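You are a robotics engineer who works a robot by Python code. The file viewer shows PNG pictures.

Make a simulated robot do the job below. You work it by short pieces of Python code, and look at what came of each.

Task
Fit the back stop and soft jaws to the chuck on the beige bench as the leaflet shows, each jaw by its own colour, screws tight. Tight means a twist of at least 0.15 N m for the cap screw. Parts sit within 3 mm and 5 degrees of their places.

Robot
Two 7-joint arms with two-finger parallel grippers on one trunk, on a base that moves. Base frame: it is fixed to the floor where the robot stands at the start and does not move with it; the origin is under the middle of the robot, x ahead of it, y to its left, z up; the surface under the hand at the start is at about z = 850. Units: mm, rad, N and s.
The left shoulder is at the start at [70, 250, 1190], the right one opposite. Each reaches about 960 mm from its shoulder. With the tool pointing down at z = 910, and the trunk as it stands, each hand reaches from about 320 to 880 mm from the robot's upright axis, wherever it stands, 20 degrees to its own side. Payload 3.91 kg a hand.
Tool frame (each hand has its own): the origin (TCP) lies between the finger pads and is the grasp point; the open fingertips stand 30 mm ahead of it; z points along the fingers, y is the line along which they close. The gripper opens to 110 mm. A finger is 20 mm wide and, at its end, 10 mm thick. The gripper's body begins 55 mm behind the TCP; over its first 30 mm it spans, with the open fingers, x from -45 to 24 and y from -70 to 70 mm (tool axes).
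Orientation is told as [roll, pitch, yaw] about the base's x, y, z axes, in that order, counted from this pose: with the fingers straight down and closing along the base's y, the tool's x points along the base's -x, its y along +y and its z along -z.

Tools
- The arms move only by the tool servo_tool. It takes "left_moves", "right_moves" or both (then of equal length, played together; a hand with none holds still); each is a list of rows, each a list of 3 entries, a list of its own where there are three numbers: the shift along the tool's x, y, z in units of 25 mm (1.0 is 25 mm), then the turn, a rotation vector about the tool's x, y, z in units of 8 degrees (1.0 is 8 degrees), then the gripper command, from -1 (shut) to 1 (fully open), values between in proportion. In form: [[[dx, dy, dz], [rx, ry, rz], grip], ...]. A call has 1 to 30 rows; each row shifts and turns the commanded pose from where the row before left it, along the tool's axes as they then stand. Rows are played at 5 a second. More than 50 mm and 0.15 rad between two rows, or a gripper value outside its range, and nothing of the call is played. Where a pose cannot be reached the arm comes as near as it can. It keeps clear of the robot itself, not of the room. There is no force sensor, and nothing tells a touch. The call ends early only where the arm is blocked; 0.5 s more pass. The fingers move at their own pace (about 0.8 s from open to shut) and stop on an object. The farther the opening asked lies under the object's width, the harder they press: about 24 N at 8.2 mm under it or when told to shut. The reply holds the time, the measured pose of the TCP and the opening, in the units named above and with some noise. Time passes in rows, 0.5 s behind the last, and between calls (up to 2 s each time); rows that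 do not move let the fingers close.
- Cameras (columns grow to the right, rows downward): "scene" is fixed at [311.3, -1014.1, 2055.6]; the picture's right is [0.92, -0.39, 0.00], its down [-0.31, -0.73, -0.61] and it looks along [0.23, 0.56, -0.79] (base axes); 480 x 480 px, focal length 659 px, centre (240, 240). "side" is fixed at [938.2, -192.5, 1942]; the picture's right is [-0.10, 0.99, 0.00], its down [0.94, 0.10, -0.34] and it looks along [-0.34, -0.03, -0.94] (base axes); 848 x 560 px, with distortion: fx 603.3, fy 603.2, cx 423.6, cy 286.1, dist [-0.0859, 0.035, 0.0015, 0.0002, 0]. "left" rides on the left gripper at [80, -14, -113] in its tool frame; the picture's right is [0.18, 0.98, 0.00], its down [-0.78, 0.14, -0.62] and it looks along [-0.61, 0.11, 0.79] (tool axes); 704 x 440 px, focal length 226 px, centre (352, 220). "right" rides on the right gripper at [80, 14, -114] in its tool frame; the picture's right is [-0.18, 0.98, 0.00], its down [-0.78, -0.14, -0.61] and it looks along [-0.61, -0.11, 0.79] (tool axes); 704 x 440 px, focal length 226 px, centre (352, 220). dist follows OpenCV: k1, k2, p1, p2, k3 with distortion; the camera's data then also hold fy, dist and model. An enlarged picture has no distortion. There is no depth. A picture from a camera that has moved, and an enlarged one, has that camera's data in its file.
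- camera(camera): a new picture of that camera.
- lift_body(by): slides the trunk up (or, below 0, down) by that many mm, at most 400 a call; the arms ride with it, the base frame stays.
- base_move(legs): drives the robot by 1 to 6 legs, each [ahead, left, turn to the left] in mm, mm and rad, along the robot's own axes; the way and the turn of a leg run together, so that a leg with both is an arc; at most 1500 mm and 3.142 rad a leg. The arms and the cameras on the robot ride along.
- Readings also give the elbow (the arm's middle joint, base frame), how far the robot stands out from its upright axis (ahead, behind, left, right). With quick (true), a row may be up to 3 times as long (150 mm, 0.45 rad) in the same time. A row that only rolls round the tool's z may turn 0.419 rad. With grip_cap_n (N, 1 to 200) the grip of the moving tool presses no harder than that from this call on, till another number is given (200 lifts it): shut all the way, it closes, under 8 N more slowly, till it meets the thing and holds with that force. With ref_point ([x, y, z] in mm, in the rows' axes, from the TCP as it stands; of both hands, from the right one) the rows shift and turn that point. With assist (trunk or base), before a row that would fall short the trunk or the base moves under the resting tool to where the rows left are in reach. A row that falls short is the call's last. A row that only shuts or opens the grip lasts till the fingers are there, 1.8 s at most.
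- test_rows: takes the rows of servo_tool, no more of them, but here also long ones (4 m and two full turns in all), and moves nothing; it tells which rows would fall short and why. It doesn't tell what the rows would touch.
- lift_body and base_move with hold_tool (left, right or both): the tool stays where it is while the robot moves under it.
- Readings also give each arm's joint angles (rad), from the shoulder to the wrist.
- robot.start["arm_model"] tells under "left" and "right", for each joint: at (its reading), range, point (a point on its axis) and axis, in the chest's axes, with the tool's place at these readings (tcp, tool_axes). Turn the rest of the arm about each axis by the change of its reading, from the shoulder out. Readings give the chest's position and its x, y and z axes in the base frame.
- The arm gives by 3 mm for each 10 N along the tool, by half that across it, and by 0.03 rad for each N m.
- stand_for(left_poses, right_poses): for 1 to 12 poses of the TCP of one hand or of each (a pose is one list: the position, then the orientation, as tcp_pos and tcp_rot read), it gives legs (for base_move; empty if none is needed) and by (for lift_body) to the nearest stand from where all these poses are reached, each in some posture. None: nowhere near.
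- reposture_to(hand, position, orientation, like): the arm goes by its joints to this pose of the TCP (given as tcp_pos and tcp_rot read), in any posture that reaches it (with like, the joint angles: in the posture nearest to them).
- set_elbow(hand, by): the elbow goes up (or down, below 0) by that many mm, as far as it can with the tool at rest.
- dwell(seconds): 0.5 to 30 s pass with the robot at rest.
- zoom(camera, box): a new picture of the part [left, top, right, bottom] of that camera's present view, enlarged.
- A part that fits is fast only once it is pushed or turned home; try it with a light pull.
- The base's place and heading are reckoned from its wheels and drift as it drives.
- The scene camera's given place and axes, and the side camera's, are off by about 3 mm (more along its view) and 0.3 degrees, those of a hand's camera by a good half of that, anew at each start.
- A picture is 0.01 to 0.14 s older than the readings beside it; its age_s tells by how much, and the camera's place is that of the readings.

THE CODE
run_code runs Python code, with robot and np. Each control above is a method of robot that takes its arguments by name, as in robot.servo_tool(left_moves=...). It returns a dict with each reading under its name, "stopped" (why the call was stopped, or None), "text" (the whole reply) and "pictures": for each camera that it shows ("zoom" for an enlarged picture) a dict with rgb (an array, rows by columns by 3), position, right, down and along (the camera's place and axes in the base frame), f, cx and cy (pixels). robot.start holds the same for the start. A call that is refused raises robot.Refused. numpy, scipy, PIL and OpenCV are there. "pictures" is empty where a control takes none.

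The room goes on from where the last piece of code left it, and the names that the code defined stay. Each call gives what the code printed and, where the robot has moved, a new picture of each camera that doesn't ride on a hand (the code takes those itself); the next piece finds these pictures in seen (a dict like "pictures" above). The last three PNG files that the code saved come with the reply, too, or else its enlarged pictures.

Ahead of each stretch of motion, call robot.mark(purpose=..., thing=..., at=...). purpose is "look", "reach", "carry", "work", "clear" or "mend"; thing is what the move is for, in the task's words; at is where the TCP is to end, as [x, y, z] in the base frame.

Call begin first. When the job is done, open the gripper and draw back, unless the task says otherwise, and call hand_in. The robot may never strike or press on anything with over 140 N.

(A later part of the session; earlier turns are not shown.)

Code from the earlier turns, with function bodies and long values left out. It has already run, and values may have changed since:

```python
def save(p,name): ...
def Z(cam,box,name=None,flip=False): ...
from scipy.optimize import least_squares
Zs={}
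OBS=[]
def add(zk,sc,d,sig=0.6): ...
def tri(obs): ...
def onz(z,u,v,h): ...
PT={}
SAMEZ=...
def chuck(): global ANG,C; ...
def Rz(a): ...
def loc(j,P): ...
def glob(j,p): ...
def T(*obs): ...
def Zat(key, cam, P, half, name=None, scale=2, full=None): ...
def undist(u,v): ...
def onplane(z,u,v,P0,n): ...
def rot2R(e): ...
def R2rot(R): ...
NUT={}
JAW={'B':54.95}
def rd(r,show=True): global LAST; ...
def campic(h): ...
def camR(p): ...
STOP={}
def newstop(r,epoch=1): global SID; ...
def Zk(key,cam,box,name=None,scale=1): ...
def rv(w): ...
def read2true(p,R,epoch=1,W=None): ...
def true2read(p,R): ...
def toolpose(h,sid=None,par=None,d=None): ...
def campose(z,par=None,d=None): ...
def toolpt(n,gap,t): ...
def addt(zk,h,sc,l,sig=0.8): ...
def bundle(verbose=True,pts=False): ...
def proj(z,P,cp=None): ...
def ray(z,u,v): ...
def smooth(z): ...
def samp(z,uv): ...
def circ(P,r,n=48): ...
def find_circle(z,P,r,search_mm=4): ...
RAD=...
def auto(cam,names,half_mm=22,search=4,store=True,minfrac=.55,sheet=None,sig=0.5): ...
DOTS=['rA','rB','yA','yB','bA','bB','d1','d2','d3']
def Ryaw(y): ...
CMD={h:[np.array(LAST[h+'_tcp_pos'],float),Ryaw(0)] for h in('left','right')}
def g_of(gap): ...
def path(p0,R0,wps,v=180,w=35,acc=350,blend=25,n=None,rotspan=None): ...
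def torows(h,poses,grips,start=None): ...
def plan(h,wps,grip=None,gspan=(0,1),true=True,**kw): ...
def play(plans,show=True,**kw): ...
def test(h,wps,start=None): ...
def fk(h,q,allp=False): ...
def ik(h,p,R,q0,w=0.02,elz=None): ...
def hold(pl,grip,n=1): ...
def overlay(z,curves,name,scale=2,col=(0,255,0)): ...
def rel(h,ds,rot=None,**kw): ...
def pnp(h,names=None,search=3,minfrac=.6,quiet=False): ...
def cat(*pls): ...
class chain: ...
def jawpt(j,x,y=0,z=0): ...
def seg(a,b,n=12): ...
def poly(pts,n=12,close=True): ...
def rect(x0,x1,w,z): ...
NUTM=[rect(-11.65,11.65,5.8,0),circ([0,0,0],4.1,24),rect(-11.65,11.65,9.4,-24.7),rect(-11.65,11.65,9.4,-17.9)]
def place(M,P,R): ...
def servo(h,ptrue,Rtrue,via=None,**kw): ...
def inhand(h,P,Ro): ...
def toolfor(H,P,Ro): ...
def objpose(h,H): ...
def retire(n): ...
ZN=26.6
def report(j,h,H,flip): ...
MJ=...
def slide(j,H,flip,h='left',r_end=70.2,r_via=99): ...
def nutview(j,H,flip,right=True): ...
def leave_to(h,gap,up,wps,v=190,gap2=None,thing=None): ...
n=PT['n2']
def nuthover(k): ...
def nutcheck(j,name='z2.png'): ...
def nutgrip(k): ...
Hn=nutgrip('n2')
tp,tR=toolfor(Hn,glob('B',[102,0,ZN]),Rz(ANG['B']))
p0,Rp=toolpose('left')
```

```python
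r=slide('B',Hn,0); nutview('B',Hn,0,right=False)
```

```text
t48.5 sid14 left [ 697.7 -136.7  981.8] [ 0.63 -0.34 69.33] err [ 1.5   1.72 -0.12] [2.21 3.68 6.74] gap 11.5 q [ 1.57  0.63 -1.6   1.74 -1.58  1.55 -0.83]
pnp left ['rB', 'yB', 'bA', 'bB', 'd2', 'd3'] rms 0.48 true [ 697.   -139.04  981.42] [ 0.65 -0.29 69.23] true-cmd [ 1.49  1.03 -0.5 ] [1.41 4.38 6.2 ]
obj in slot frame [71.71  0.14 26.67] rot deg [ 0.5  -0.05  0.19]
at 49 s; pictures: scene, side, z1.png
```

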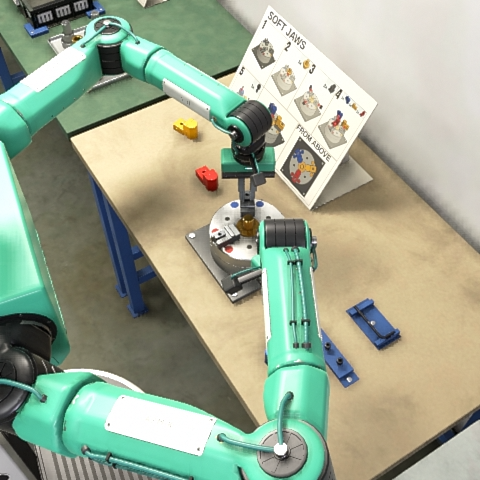

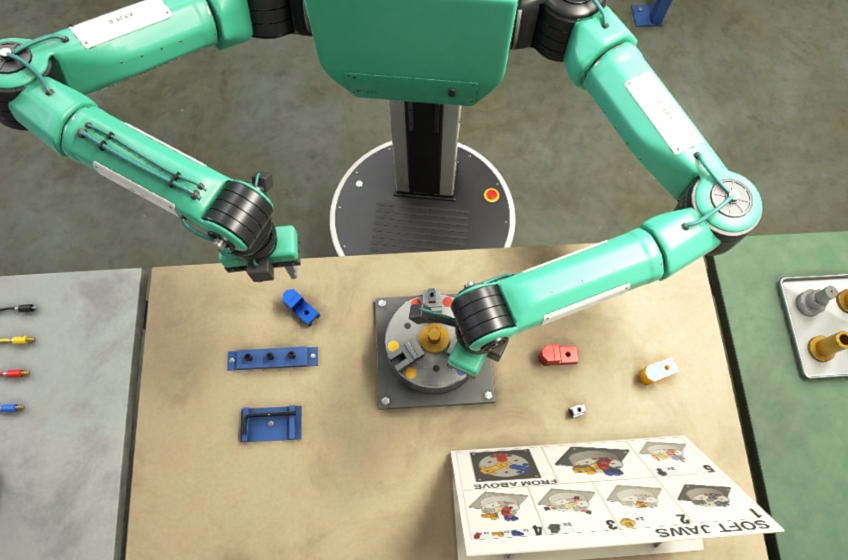

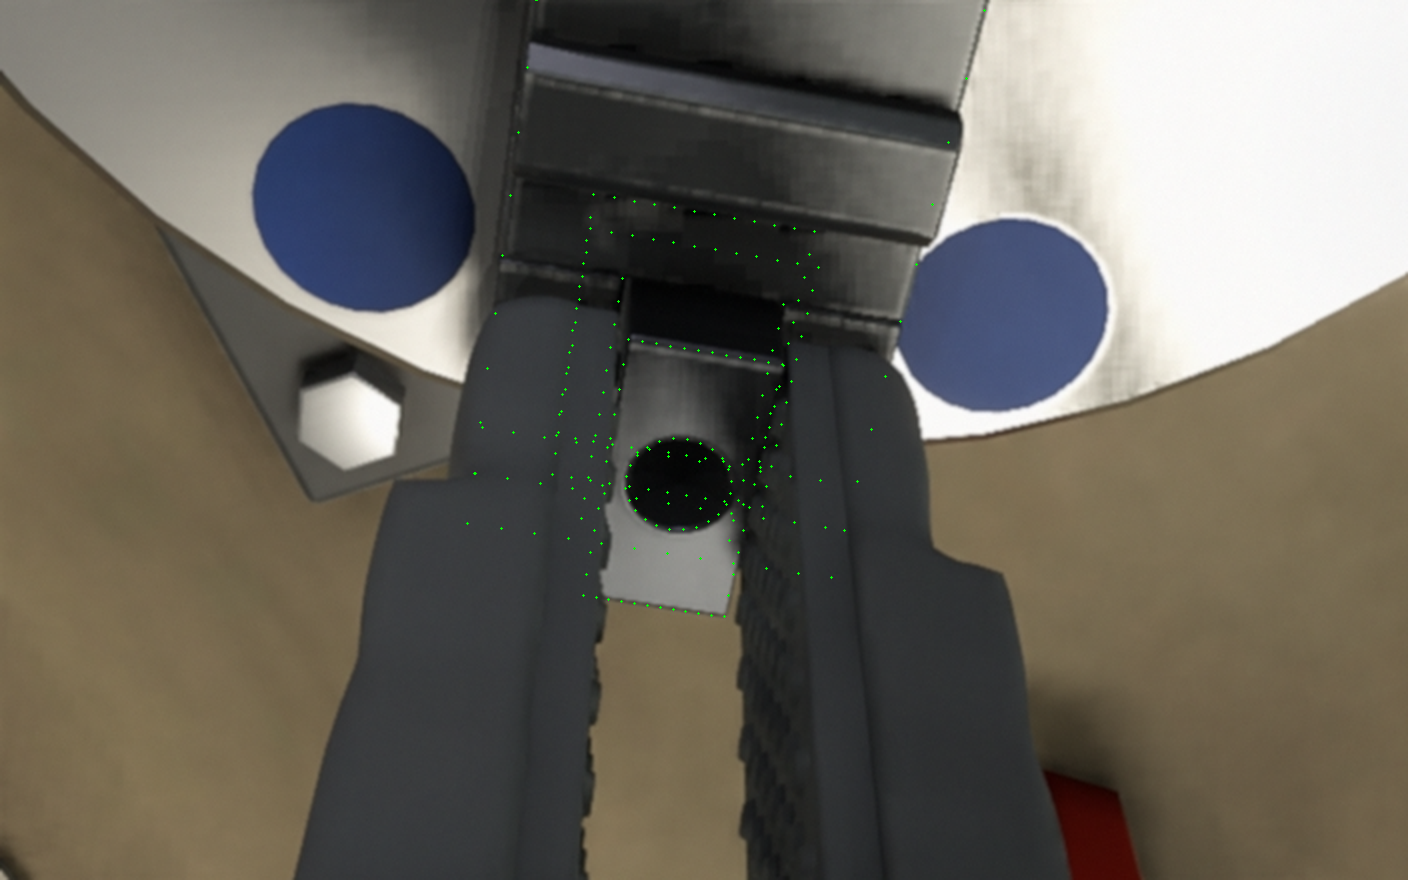

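```python
n=PT['n3']
robot.mark(purpose='reach',thing='T-nut',at=(n+[0,0,22.7]).tolist())
r=play({'left':leave_to('left',26,50,[(n+[-8,-20,105],Ryaw(NUT['n3']-3)),(n+[0,0,42],Ryaw(NUT['n3']))],v=170)})
nuthover('n3'); nutcheck('B')
```

```text
t52.4 sid15 left [760.2  62.  917.1] [ -0.17   0.23 114.02] err [ 0.17 -0.64  0.48] [-2.43 -4.37 -2.08] gap 25.5 q [ 1.47  0.88 -1.62  1.49 -1.63  1.43 -0.53]
pnp left ['n3', 'hR'] rms 0.06 true [758.85  60.77 917.27] [ -0.16   0.22 113.92] true-cmd [-0.72 -0.14  0.64] [-2.36 -4.13 -2.58]
[-0.72 -0.14 42.64]
B nut hole [71.7   0.61 26.  ] 0.7916666666666666 0.132264533335164
at 52 s; pictures: scene, side, z1.png, z2.png
```

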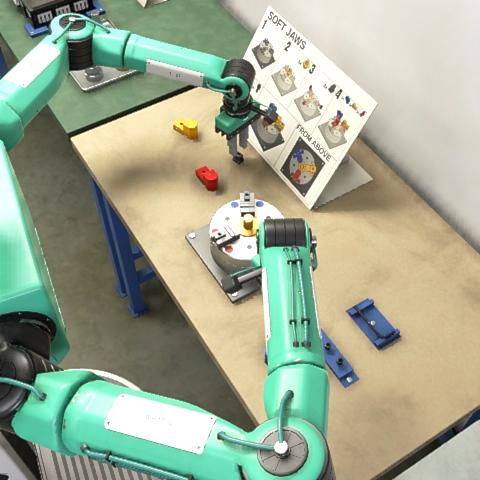

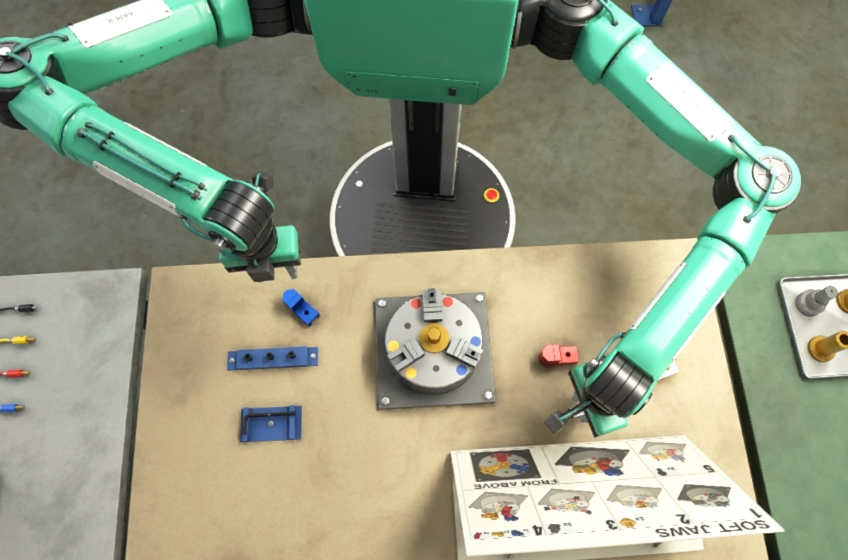

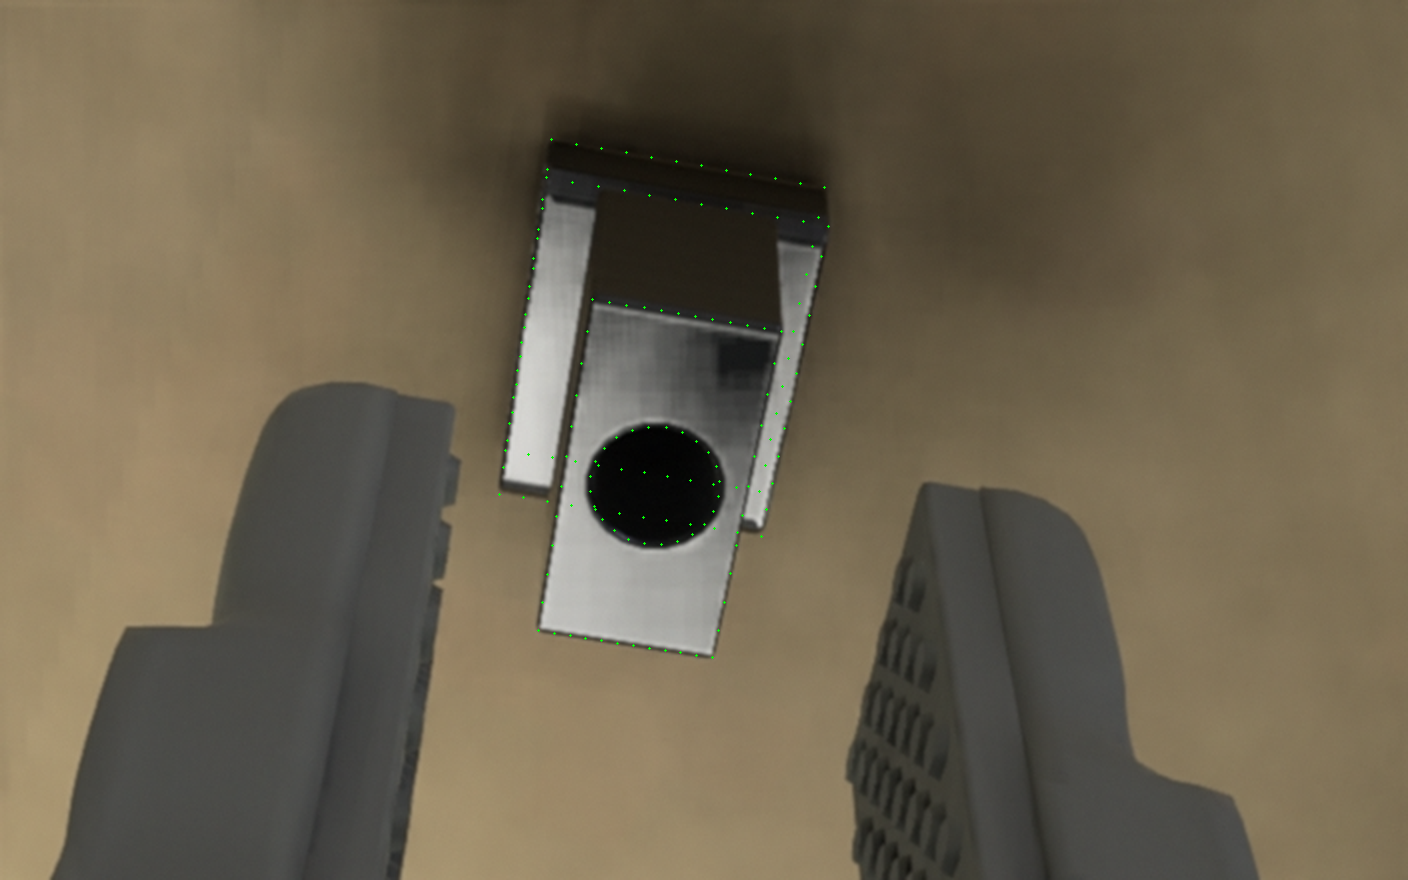

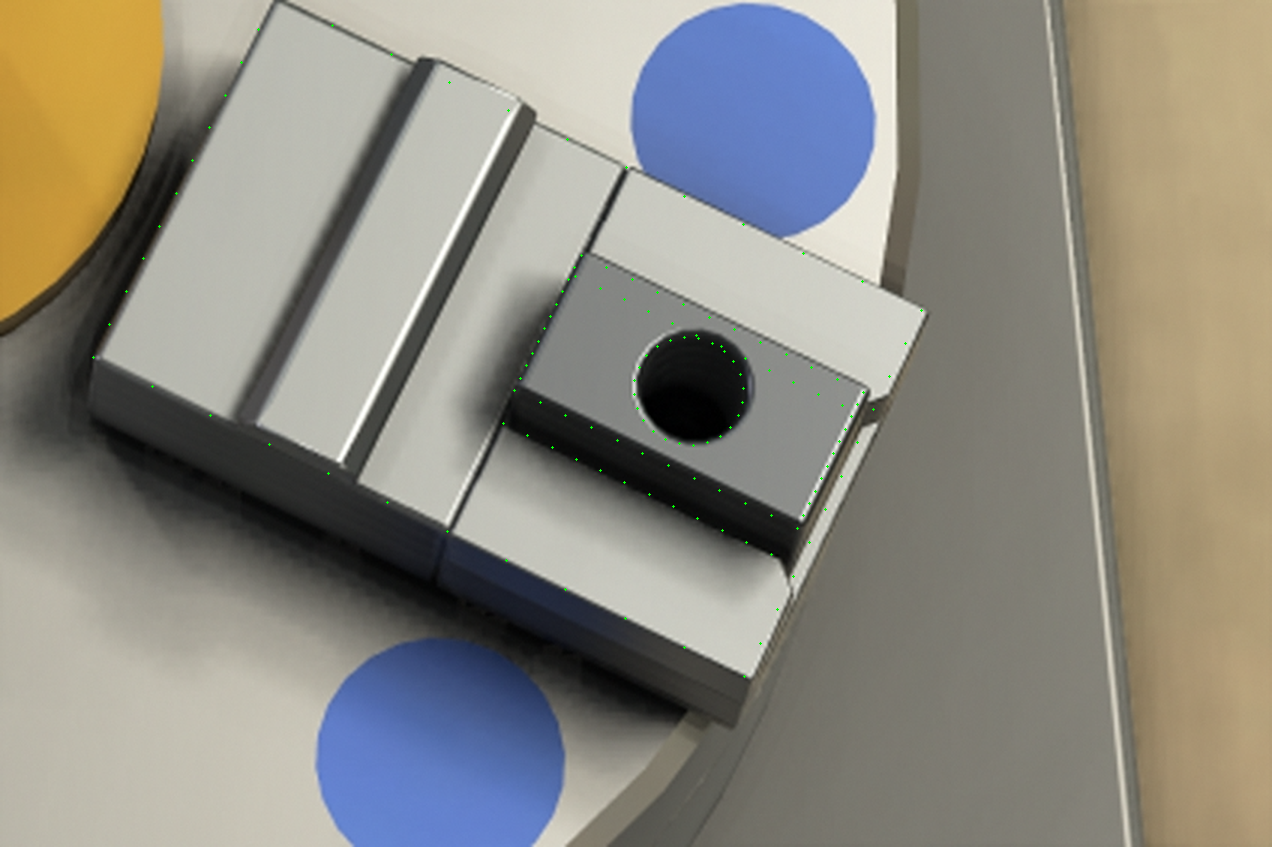

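```python
Hn=nutgrip('n3')
assert 10<STOP[SID]['left']['gap']<13
tp,tR=toolfor(Hn,glob('Y',[102,0,ZN]),Rz(ANG['Y']+180)); p0,Rp=toolpose('left')
wps=[(p0+[-5,-10,100],Rp),(np.array([762,-150,1022]),Ryaw(122)),(tp+Rz(ANG['Y'])@[16,6,42],tR),(tp+Rz(ANG['Y'])@[12,0,4],tR),(tp,tR)]
test('left',wps+[(toolfor(Hn,glob('Y',[70,0,ZN]),Rz(ANG['Y']+180)))])
robot.mark(purpose='carry',thing='T-nut',at=toolfor(Hn,glob('Y',[71.5,0,ZN]),Rz(ANG['Y']+180))[0].tolist())
r=play({'left':plan('left',wps,v=160,acc=250,blend=20)})
nutview('Y',Hn,180)
```

```text
t54.1 sid16 left [761.5  61.4 898. ] [  0.4   -0.11 114.53] err [ 0.76 -1.38  1.32] [-3.42  3.06  4.35] gap 11.4 q [ 1.44  0.87 -1.63  1.47 -1.64  1.41 -0.53]
pnp left ['n3', 'hR'] rms 0.19 true [759.49  61.03 896.94] [  0.41  -0.13 114.27] true-cmd [-0.79 -0.02  0.26] [-3.29  3.35  1.  ]
[-0.08  0.12 22.32]
in hand [ 0.19 -0.18 22.32]
every row is in reach
t59.0 sid17 left [ 735.2 -283.2  981.3] [  0.52   0.06 129.43] err [-1.15 -0.26  0.53] [-3.63 -0.65  3.55] gap 11.4 q [ 1.57  0.27 -1.61  1.43 -1.56  1.53  0.28]
pnp left ['yB', 'd3'] rms 0.36 true [ 735.82 -284.21  981.24] [  0.5    0.05 129.42] true-cmd [0.34 0.42 0.47] [-3.39 -0.78  4.49]
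obj in slot frame [101.95   0.49  27.07] rot deg [0.09 0.18 0.26]
at 59 s; pictures: scene, side, z1.png, z2.png
```

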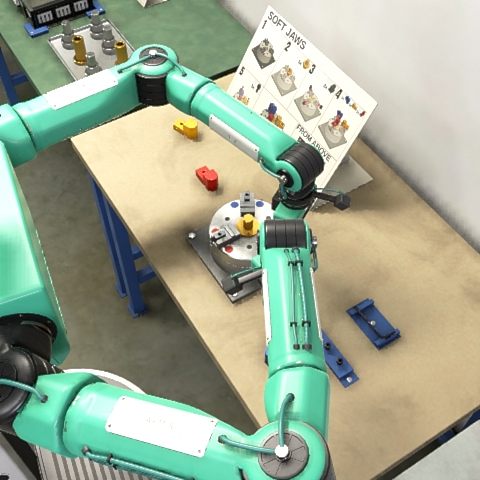

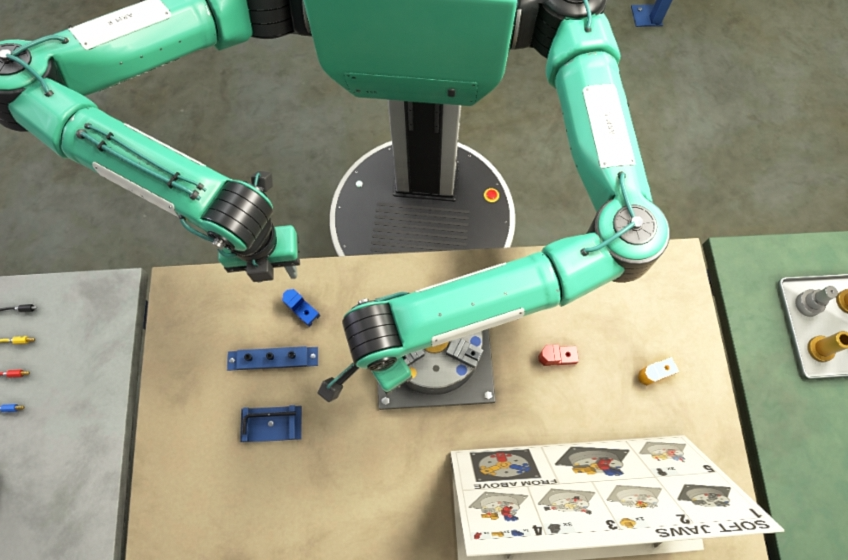

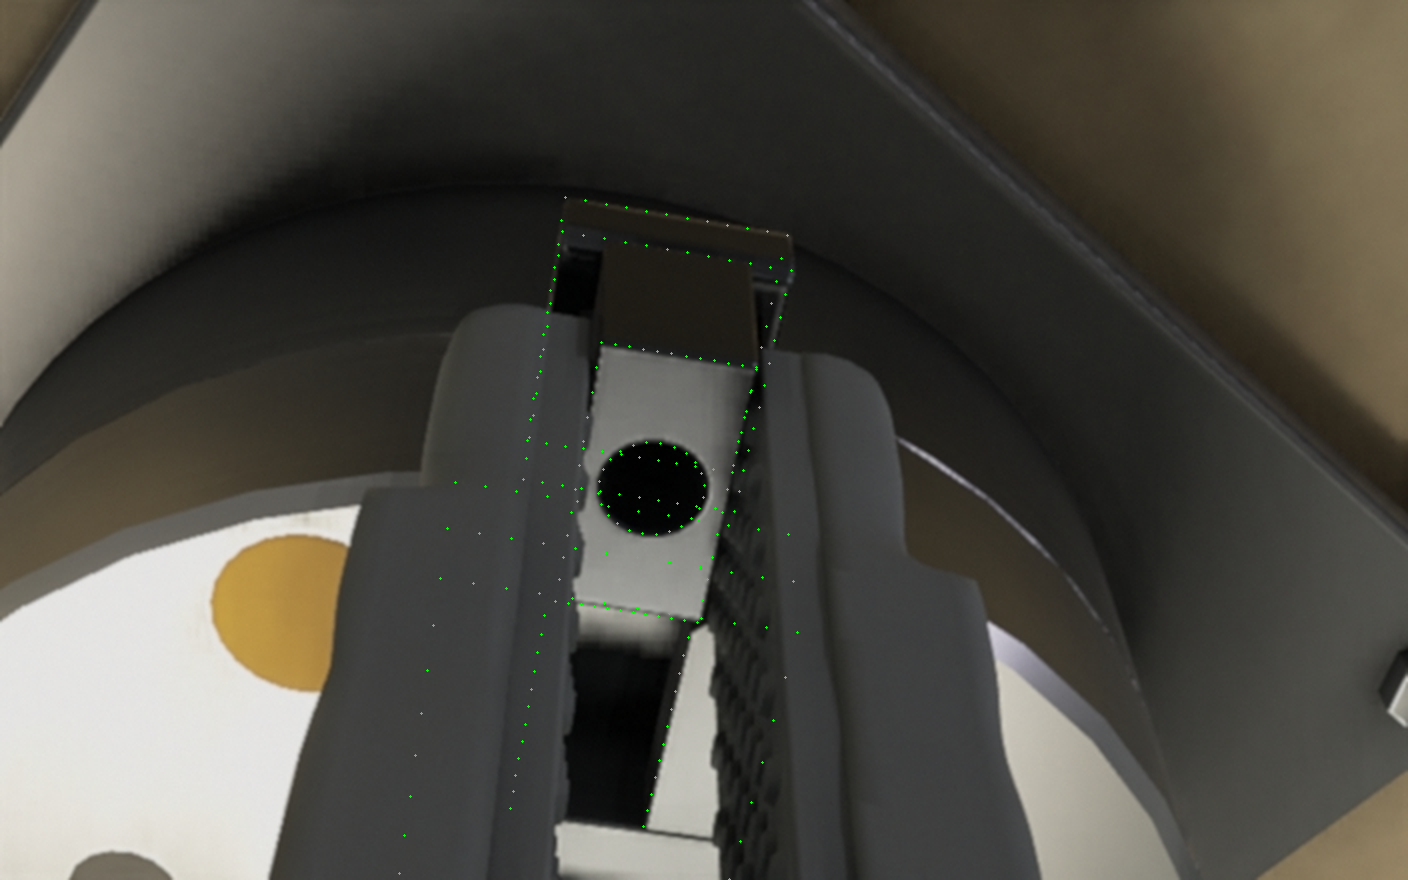

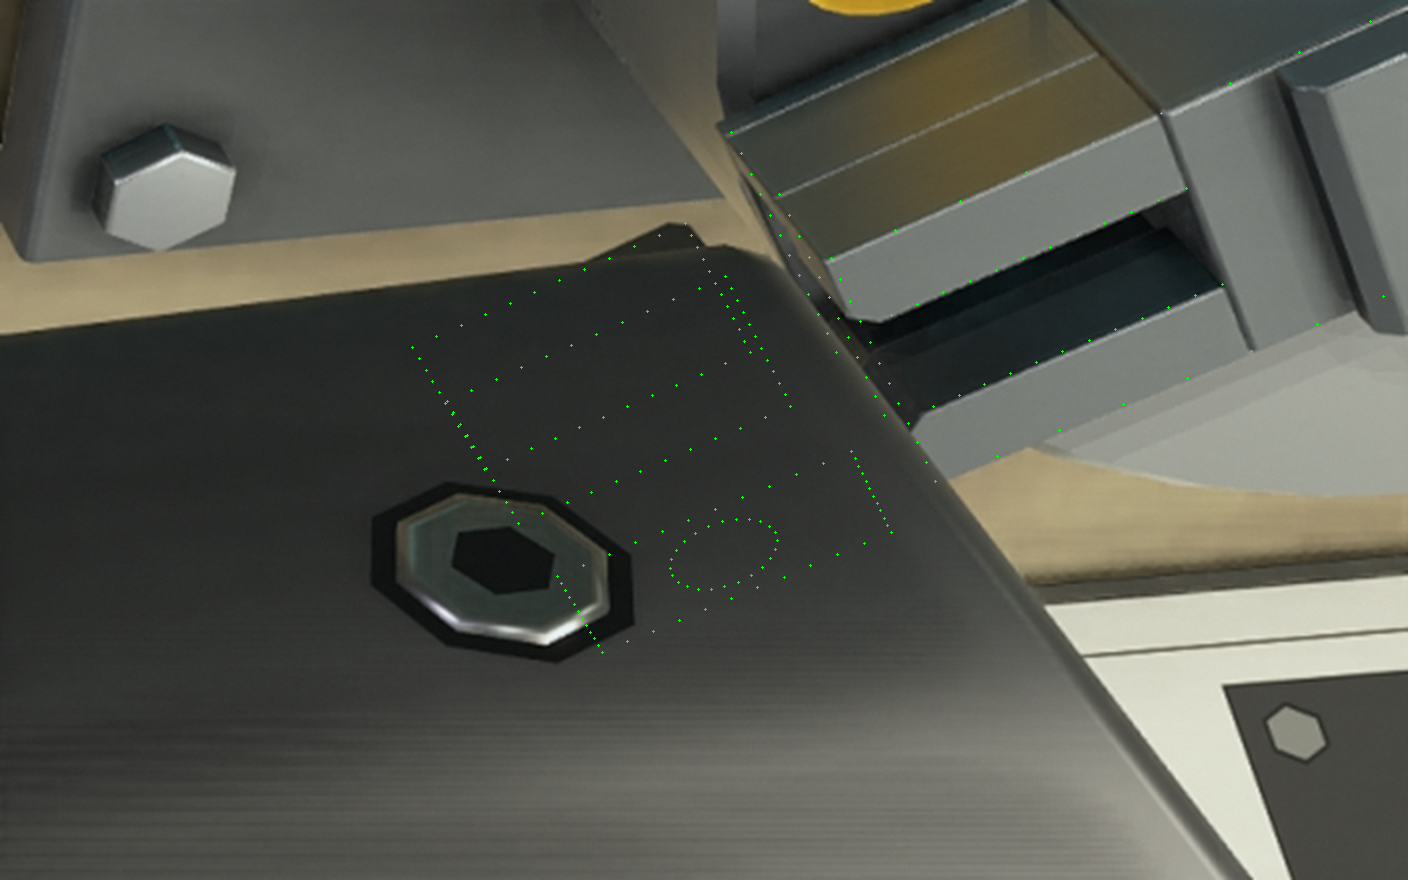

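```python
r=slide('Y',Hn,180); nutview('Y',Hn,180,right=False)
```

```text
t61.2 sid18 left [ 716.9 -259.8  981.9] [  0.11  -0.06 128.92] err [ 0.88 -1.17  1.61] [-1.07 -5.58 -0.97] gap 11.4 q [ 1.58  0.34 -1.61  1.54 -1.57  1.53  0.31]
pnp left ['rA', 'yA', 'yB', 'bB', 'd3'] rms 0.37 true [ 716.24 -261.23  981.22] [  0.2   -0.06 128.84] true-cmd [ 1.06 -0.92  0.93] [-1.91 -4.35 -1.11]
obj in slot frame [71.73 -0.16 27.06] rot deg [-0.21  0.06 -0.32]
at 61 s; pictures: scene, side, z1.png
```

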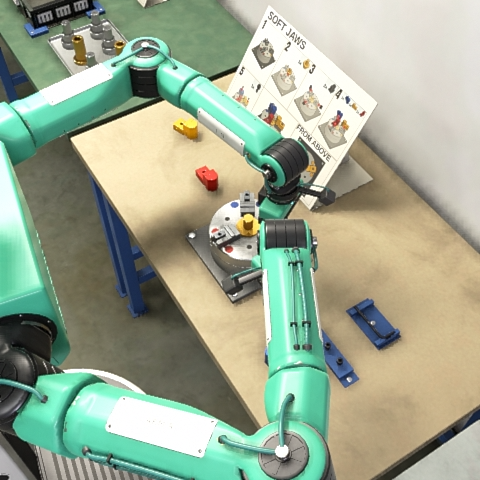

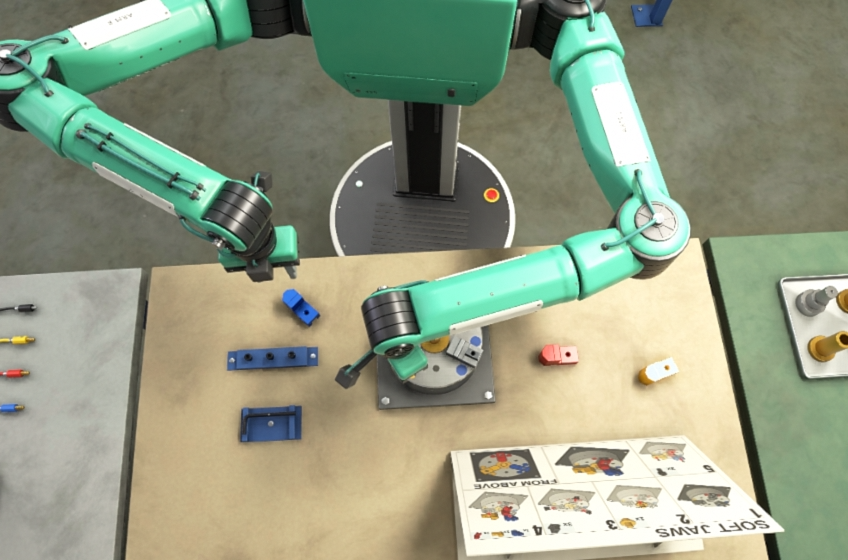

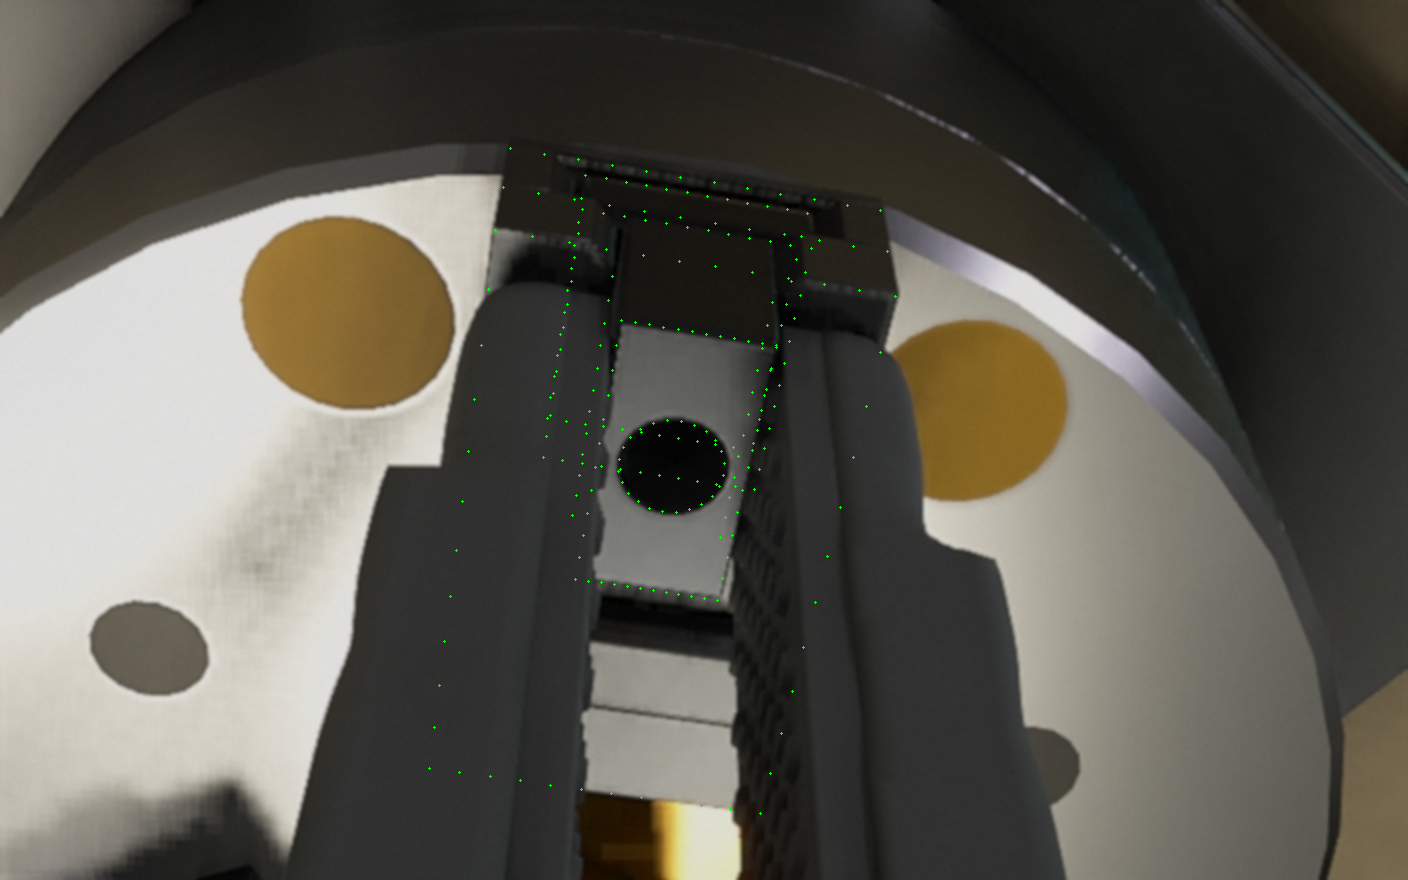

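```python
JM=[poly([(-19.5,-14.7,0),(17.8,-14.7,0),(17.8,14.7,0),(-19.5,14.7,0)],close=False),circ([0,0,0],4.75,24),
    poly([(-19.5,-14.7,21.9),(-19.5,14.7,21.9),(-42.6,14.7,21.9),(-51.1,4.7,21.9),(-51.1,-4.7,21.9),(-42.6,-14.7,21.9)],8),
    poly([(17.8,-14.7,-19.6),(17.8,14.7,-19.6),(-42.6,14.7,-19.6),(-51.1,4.7,-19.6),(-51.1,-4.7,-19.6),(-42.6,-14.7,-19.6)],8)]
GJ=np.array([-27,0,20.4])
robot.mark(purpose='reach',thing='blue soft jaw',at=jawpt('B',*GJ).tolist())
hv=jawpt('R',-27,0,62)
pl=leave_to('left',26,62,[(hv+[15,-40,85],Ryaw(JAW['R']+4)),(hv,Ryaw(JAW['R']))],v=170,gap2=46)
pr=plan('right',[(jawpt('B',-27,0,62),Ryaw(JAW['B']))],v=60,w=20,acc=100)
r=play({'left':pl,'right':pr})
def jawhover(h,j,name):
    p,R=pnp(h,DOTS+[x for x in ['hR','hY','hB','v1','v2','s1','s2','s3'] if x in RAD]); print(Rz(JAW[j]).T@(p-PT['h'+j]))
    z=Zat(j+'_h',h,jawpt(j,-20,0,0),62); overlay(z,place(JM,PT['h'+j],Rz(JAW[j])),name)
jawhover('right','B','z1.png'); jawhover('left','R','z2.png'); nutcheck('Y','z3.png')
```

```text
t65.3 sid19 left [664.8  15.9 932. ] [ 0.    0.   99.47] err [-0.15  1.03  0.46] [0.   0.   6.11] gap 45.9 q [ 1.48  0.99 -1.63  1.86 -1.66  1.46 -0.52]
t65.3 sid19 right [ 614.  -468.8  929.9] [ 0.06  0.17 55.12] err [ 0.16  0.43 -1.66] [-1.89  2.54  1.75] gap 45.7 q [ 1.7   0.76 -1.92  2.02  1.54 -1.3   0.28]
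pnp right ['hB', 'v1', 's2', 's3'] rms 0.27 true [ 612.96 -469.76  931.67] [ 0.1   0.16 55.03] true-cmd [0.21 1.02 0.12] [-1.19  3.02  1.32]
[-26.05   0.41  62.12]
pnp left ['hR'] rms 0.01 true [664.26  14.49 932.12] [-0.  -0.  99.4] true-cmd [-0.18  1.23  0.58] [0.06 0.01 6.11]
[-25.75  -0.01  62.58]
Y nut hole [71.64 -0.5  26.  ] 0.625 0.055055338134432655
at 65 s; pictures: scene, side, z1.png, z2.png, z3.png
```

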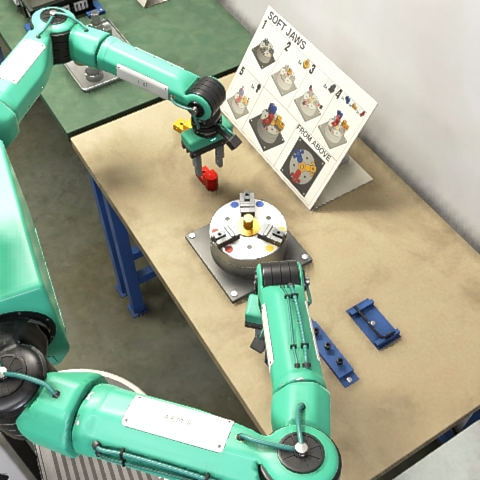

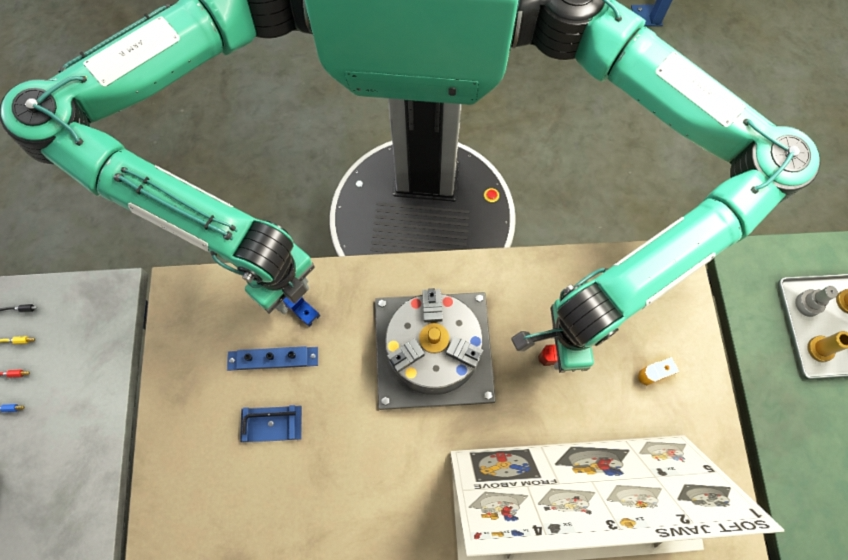

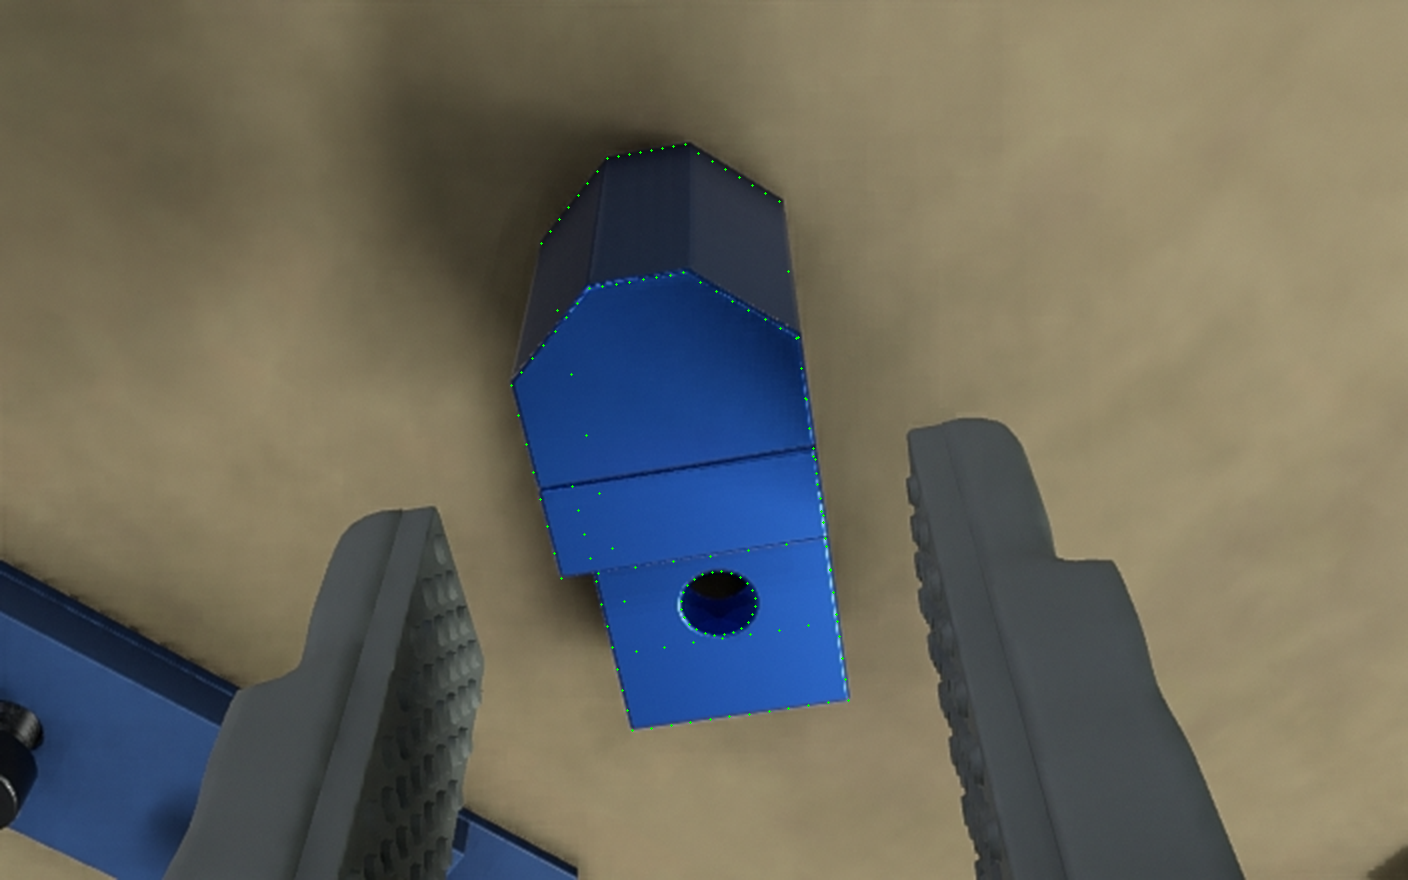

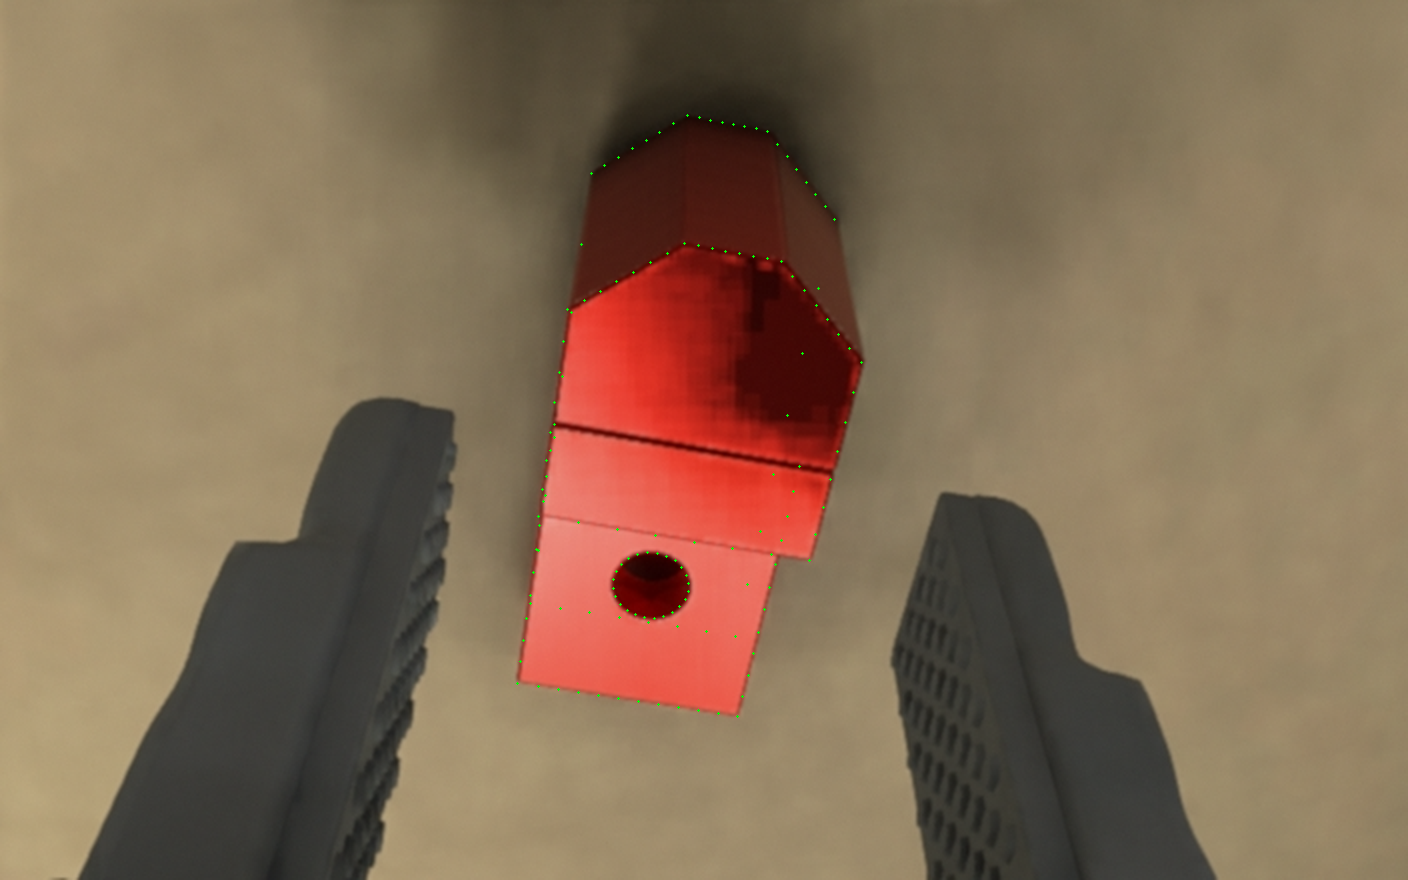

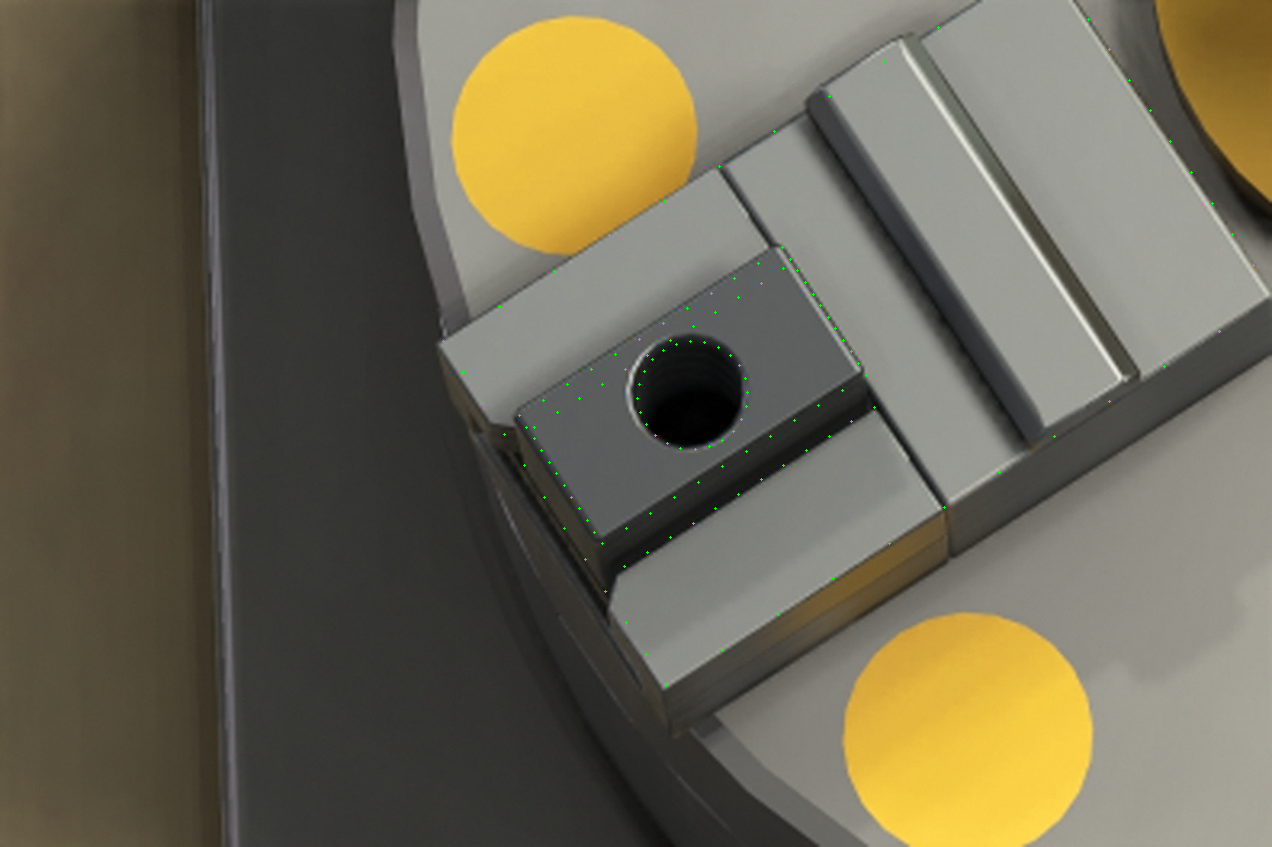

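```python
for j in 'RBY':
    ob=[]
    for cam in('side','scene'):
        z=Zat('tmp',cam,glob(j,[71.5,0,26.5]),20); c,fr,dr,o=find_circle(z,glob(j,[71.5,0,26.5]),4.2,2); ob.append((z,*c))
    print(j,loc(j,tri(ob)),fr)
def fit_model(views,P,R,sig=(2,2,2,.02,.02,.03),rng=(8,4,2.5)):
    """views: list of (z, list of (a,b) 3D segments in object frame)"""
    x=np.zeros(6); sig=np.array(sig,float)
    for S_ in rng:
        data=[]; Pn,Rn=P+R@x[:3],R@rv(x[3:])
        for z,segs in views:
            pts=[];tg=[]
            for a,b in segs:
                a,b=np.array(a,float),np.array(b,float); L=np.linalg.norm(b-a); n=max(1,int(L/1.0))
                for t in (np.arange(n)+.5)/n*.84+.08: pts.append(a+(b-a)*t); tg.append((b-a)/L)
            pts=np.array(pts);tg=np.array(tg); uv=proj(z,Pn+pts@Rn.T); t=proj(z,Pn+(pts+.1*tg)@Rn.T)-uv; n=np.stack([t[:,1],-t[:,0]],1); n/=np.linalg.norm(n,axis=1)[:,None]
            s=np.arange(-S_,S_+.1,.25); q=uv[:,None]+s[None,:,None]*n[:,None]
            gr=np.linalg.norm(samp(z,q+n[:,None]*.75)-samp(z,q-n[:,None]*.75),axis=-1); gm=gr.max(1); k=gr.argmax(1)
            ww=np.maximum(gr-.6*gm[:,None],0)*(np.abs(s[None]-s[k][:,None])<3); e=(ww*s).sum(1)/np.maximum(ww.sum(1),1e-6)
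            H_,W_=z['rgb'].shape[:2]
            ok=(gm>3)&(k>0)&(k<len(s)-1)&(uv[:,0]>5)&(uv[:,0]<W_-5)&(uv[:,1]>5)&(uv[:,1]<H_-5)
            data.append((z,campose(z),pts[ok],(uv+n*e[:,None])[ok],n[ok]))
        def res(x):
            Pn,Rn=P+R@x[:3],R@rv(x[3:])
            return np.concatenate([((proj(z,Pn+p@Rn.T,cp)-m)*n).sum(1)/1.0 for z,cp,p,m,n in data]+[x/sig])
        s_=least_squares(res,x,x_scale=[1,1,1,.01,.01,.01],loss='cauchy'); x=s_.x
    print('fit',x[:3],np.degrees(x[3:]),'n',len(s_.fun)-6,'med',round(np.median(np.abs(s_.fun[:-6])),2))
    return P+R@x[:3],R@rv(x[3:])
def segs(pts,close=False): return [(pts[i],pts[(i+1)%len(pts)]) for i in range(len(pts)-(0 if close else 1))]
nose=[(-42.6,14.7),(-51.1,4.7),(-51.1,-4.7),(-42.6,-14.7)]
J_NOSE=segs([p+(21.9,) for p in nose])+segs([p+(-19.6,) for p in nose])+[((17.8,-10,0),(17.8,10,0))]
robot.mark(purpose='reach',thing='blue and red soft jaws',at=jawpt('B',*GJ).tolist())
r=play({'right':hold(servo('right',jawpt('B',*GJ),Ryaw(JAW['B']),v=70,acc=150),-1),'left':hold(servo('left',jawpt('R',*GJ),Ryaw(JAW['R']),v=70,acc=150),-1)})
HJ={}
def jawgrip(h,j,name,edges=J_NOSE):
    RAD.pop('h'+j,None)
    p,R=pnp(h,DOTS+[x for x in ['hR','hY','hB','v1','v2','s1','s2','s3'] if x in RAD])
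    z=Zat(j+'_g',h,jawpt(j,-20,0,0),70); P,Ro=fit_model([(z,edges)],PT['h'+j],Rz(JAW[j]),sig=(2,2,.3,.002,.002,.03))
    HJ[j]=inhand(h,P,Ro); print(j,'in hand',HJ[j][0]); overlay(z,place(JM,P,Ro),name)
jawgrip('right','B','z1.png'); jawgrip('left','R','z2.png')
```

```text
R [71.81  0.15 26.52] 0.8958333333333334
B [71.74  0.47 26.53] 0.8541666666666666
Y [71.7 -0.4 26.5] 0.7708333333333334
t67.7 sid20 right [ 612.7 -471.4  889.3] [ 0.23 -0.23 55.06] err [-0.93 -1.16 -0.54] [4.38 4.   2.09] gap 30.0 q [ 1.66  0.76 -1.97  2.    1.48 -1.23  0.29]
t67.7 sid20 left [664.2  13.9 890.3] [ 0.23  0.   99.12] err [-0.94  0.26  0.94] [-0.56  3.96  6.22] gap 30.2 q [ 1.44  0.97 -1.68  1.84 -1.7   1.38 -0.53]
pnp right ['v2', 's2', 's3'] rms 0.17 true [ 611.9  -472.24  890.41] [ 0.17 -0.21 55.02] true-cmd [-0.65 -0.45  0.57] [3.44 3.33 2.63]
fit [-1.31 -0.17  0.52] [0.5  0.34 0.02] n 86 med 0.21
B in hand [-27.3   -0.13  20.43]
pnp left []  true [663.68  12.29 890.3 ] [ 0.23  0.   99.05] true-cmd [-0.94  0.27  0.94] [-0.56  3.96  6.22]
fit [-0.06  0.64  0.97] [-0.03  0.06 -0.44] n 89 med 0.3
R in hand [-27.78  -0.34  19.79]
at 68 s; pictures: scene, side, z1.png, z2.png
```

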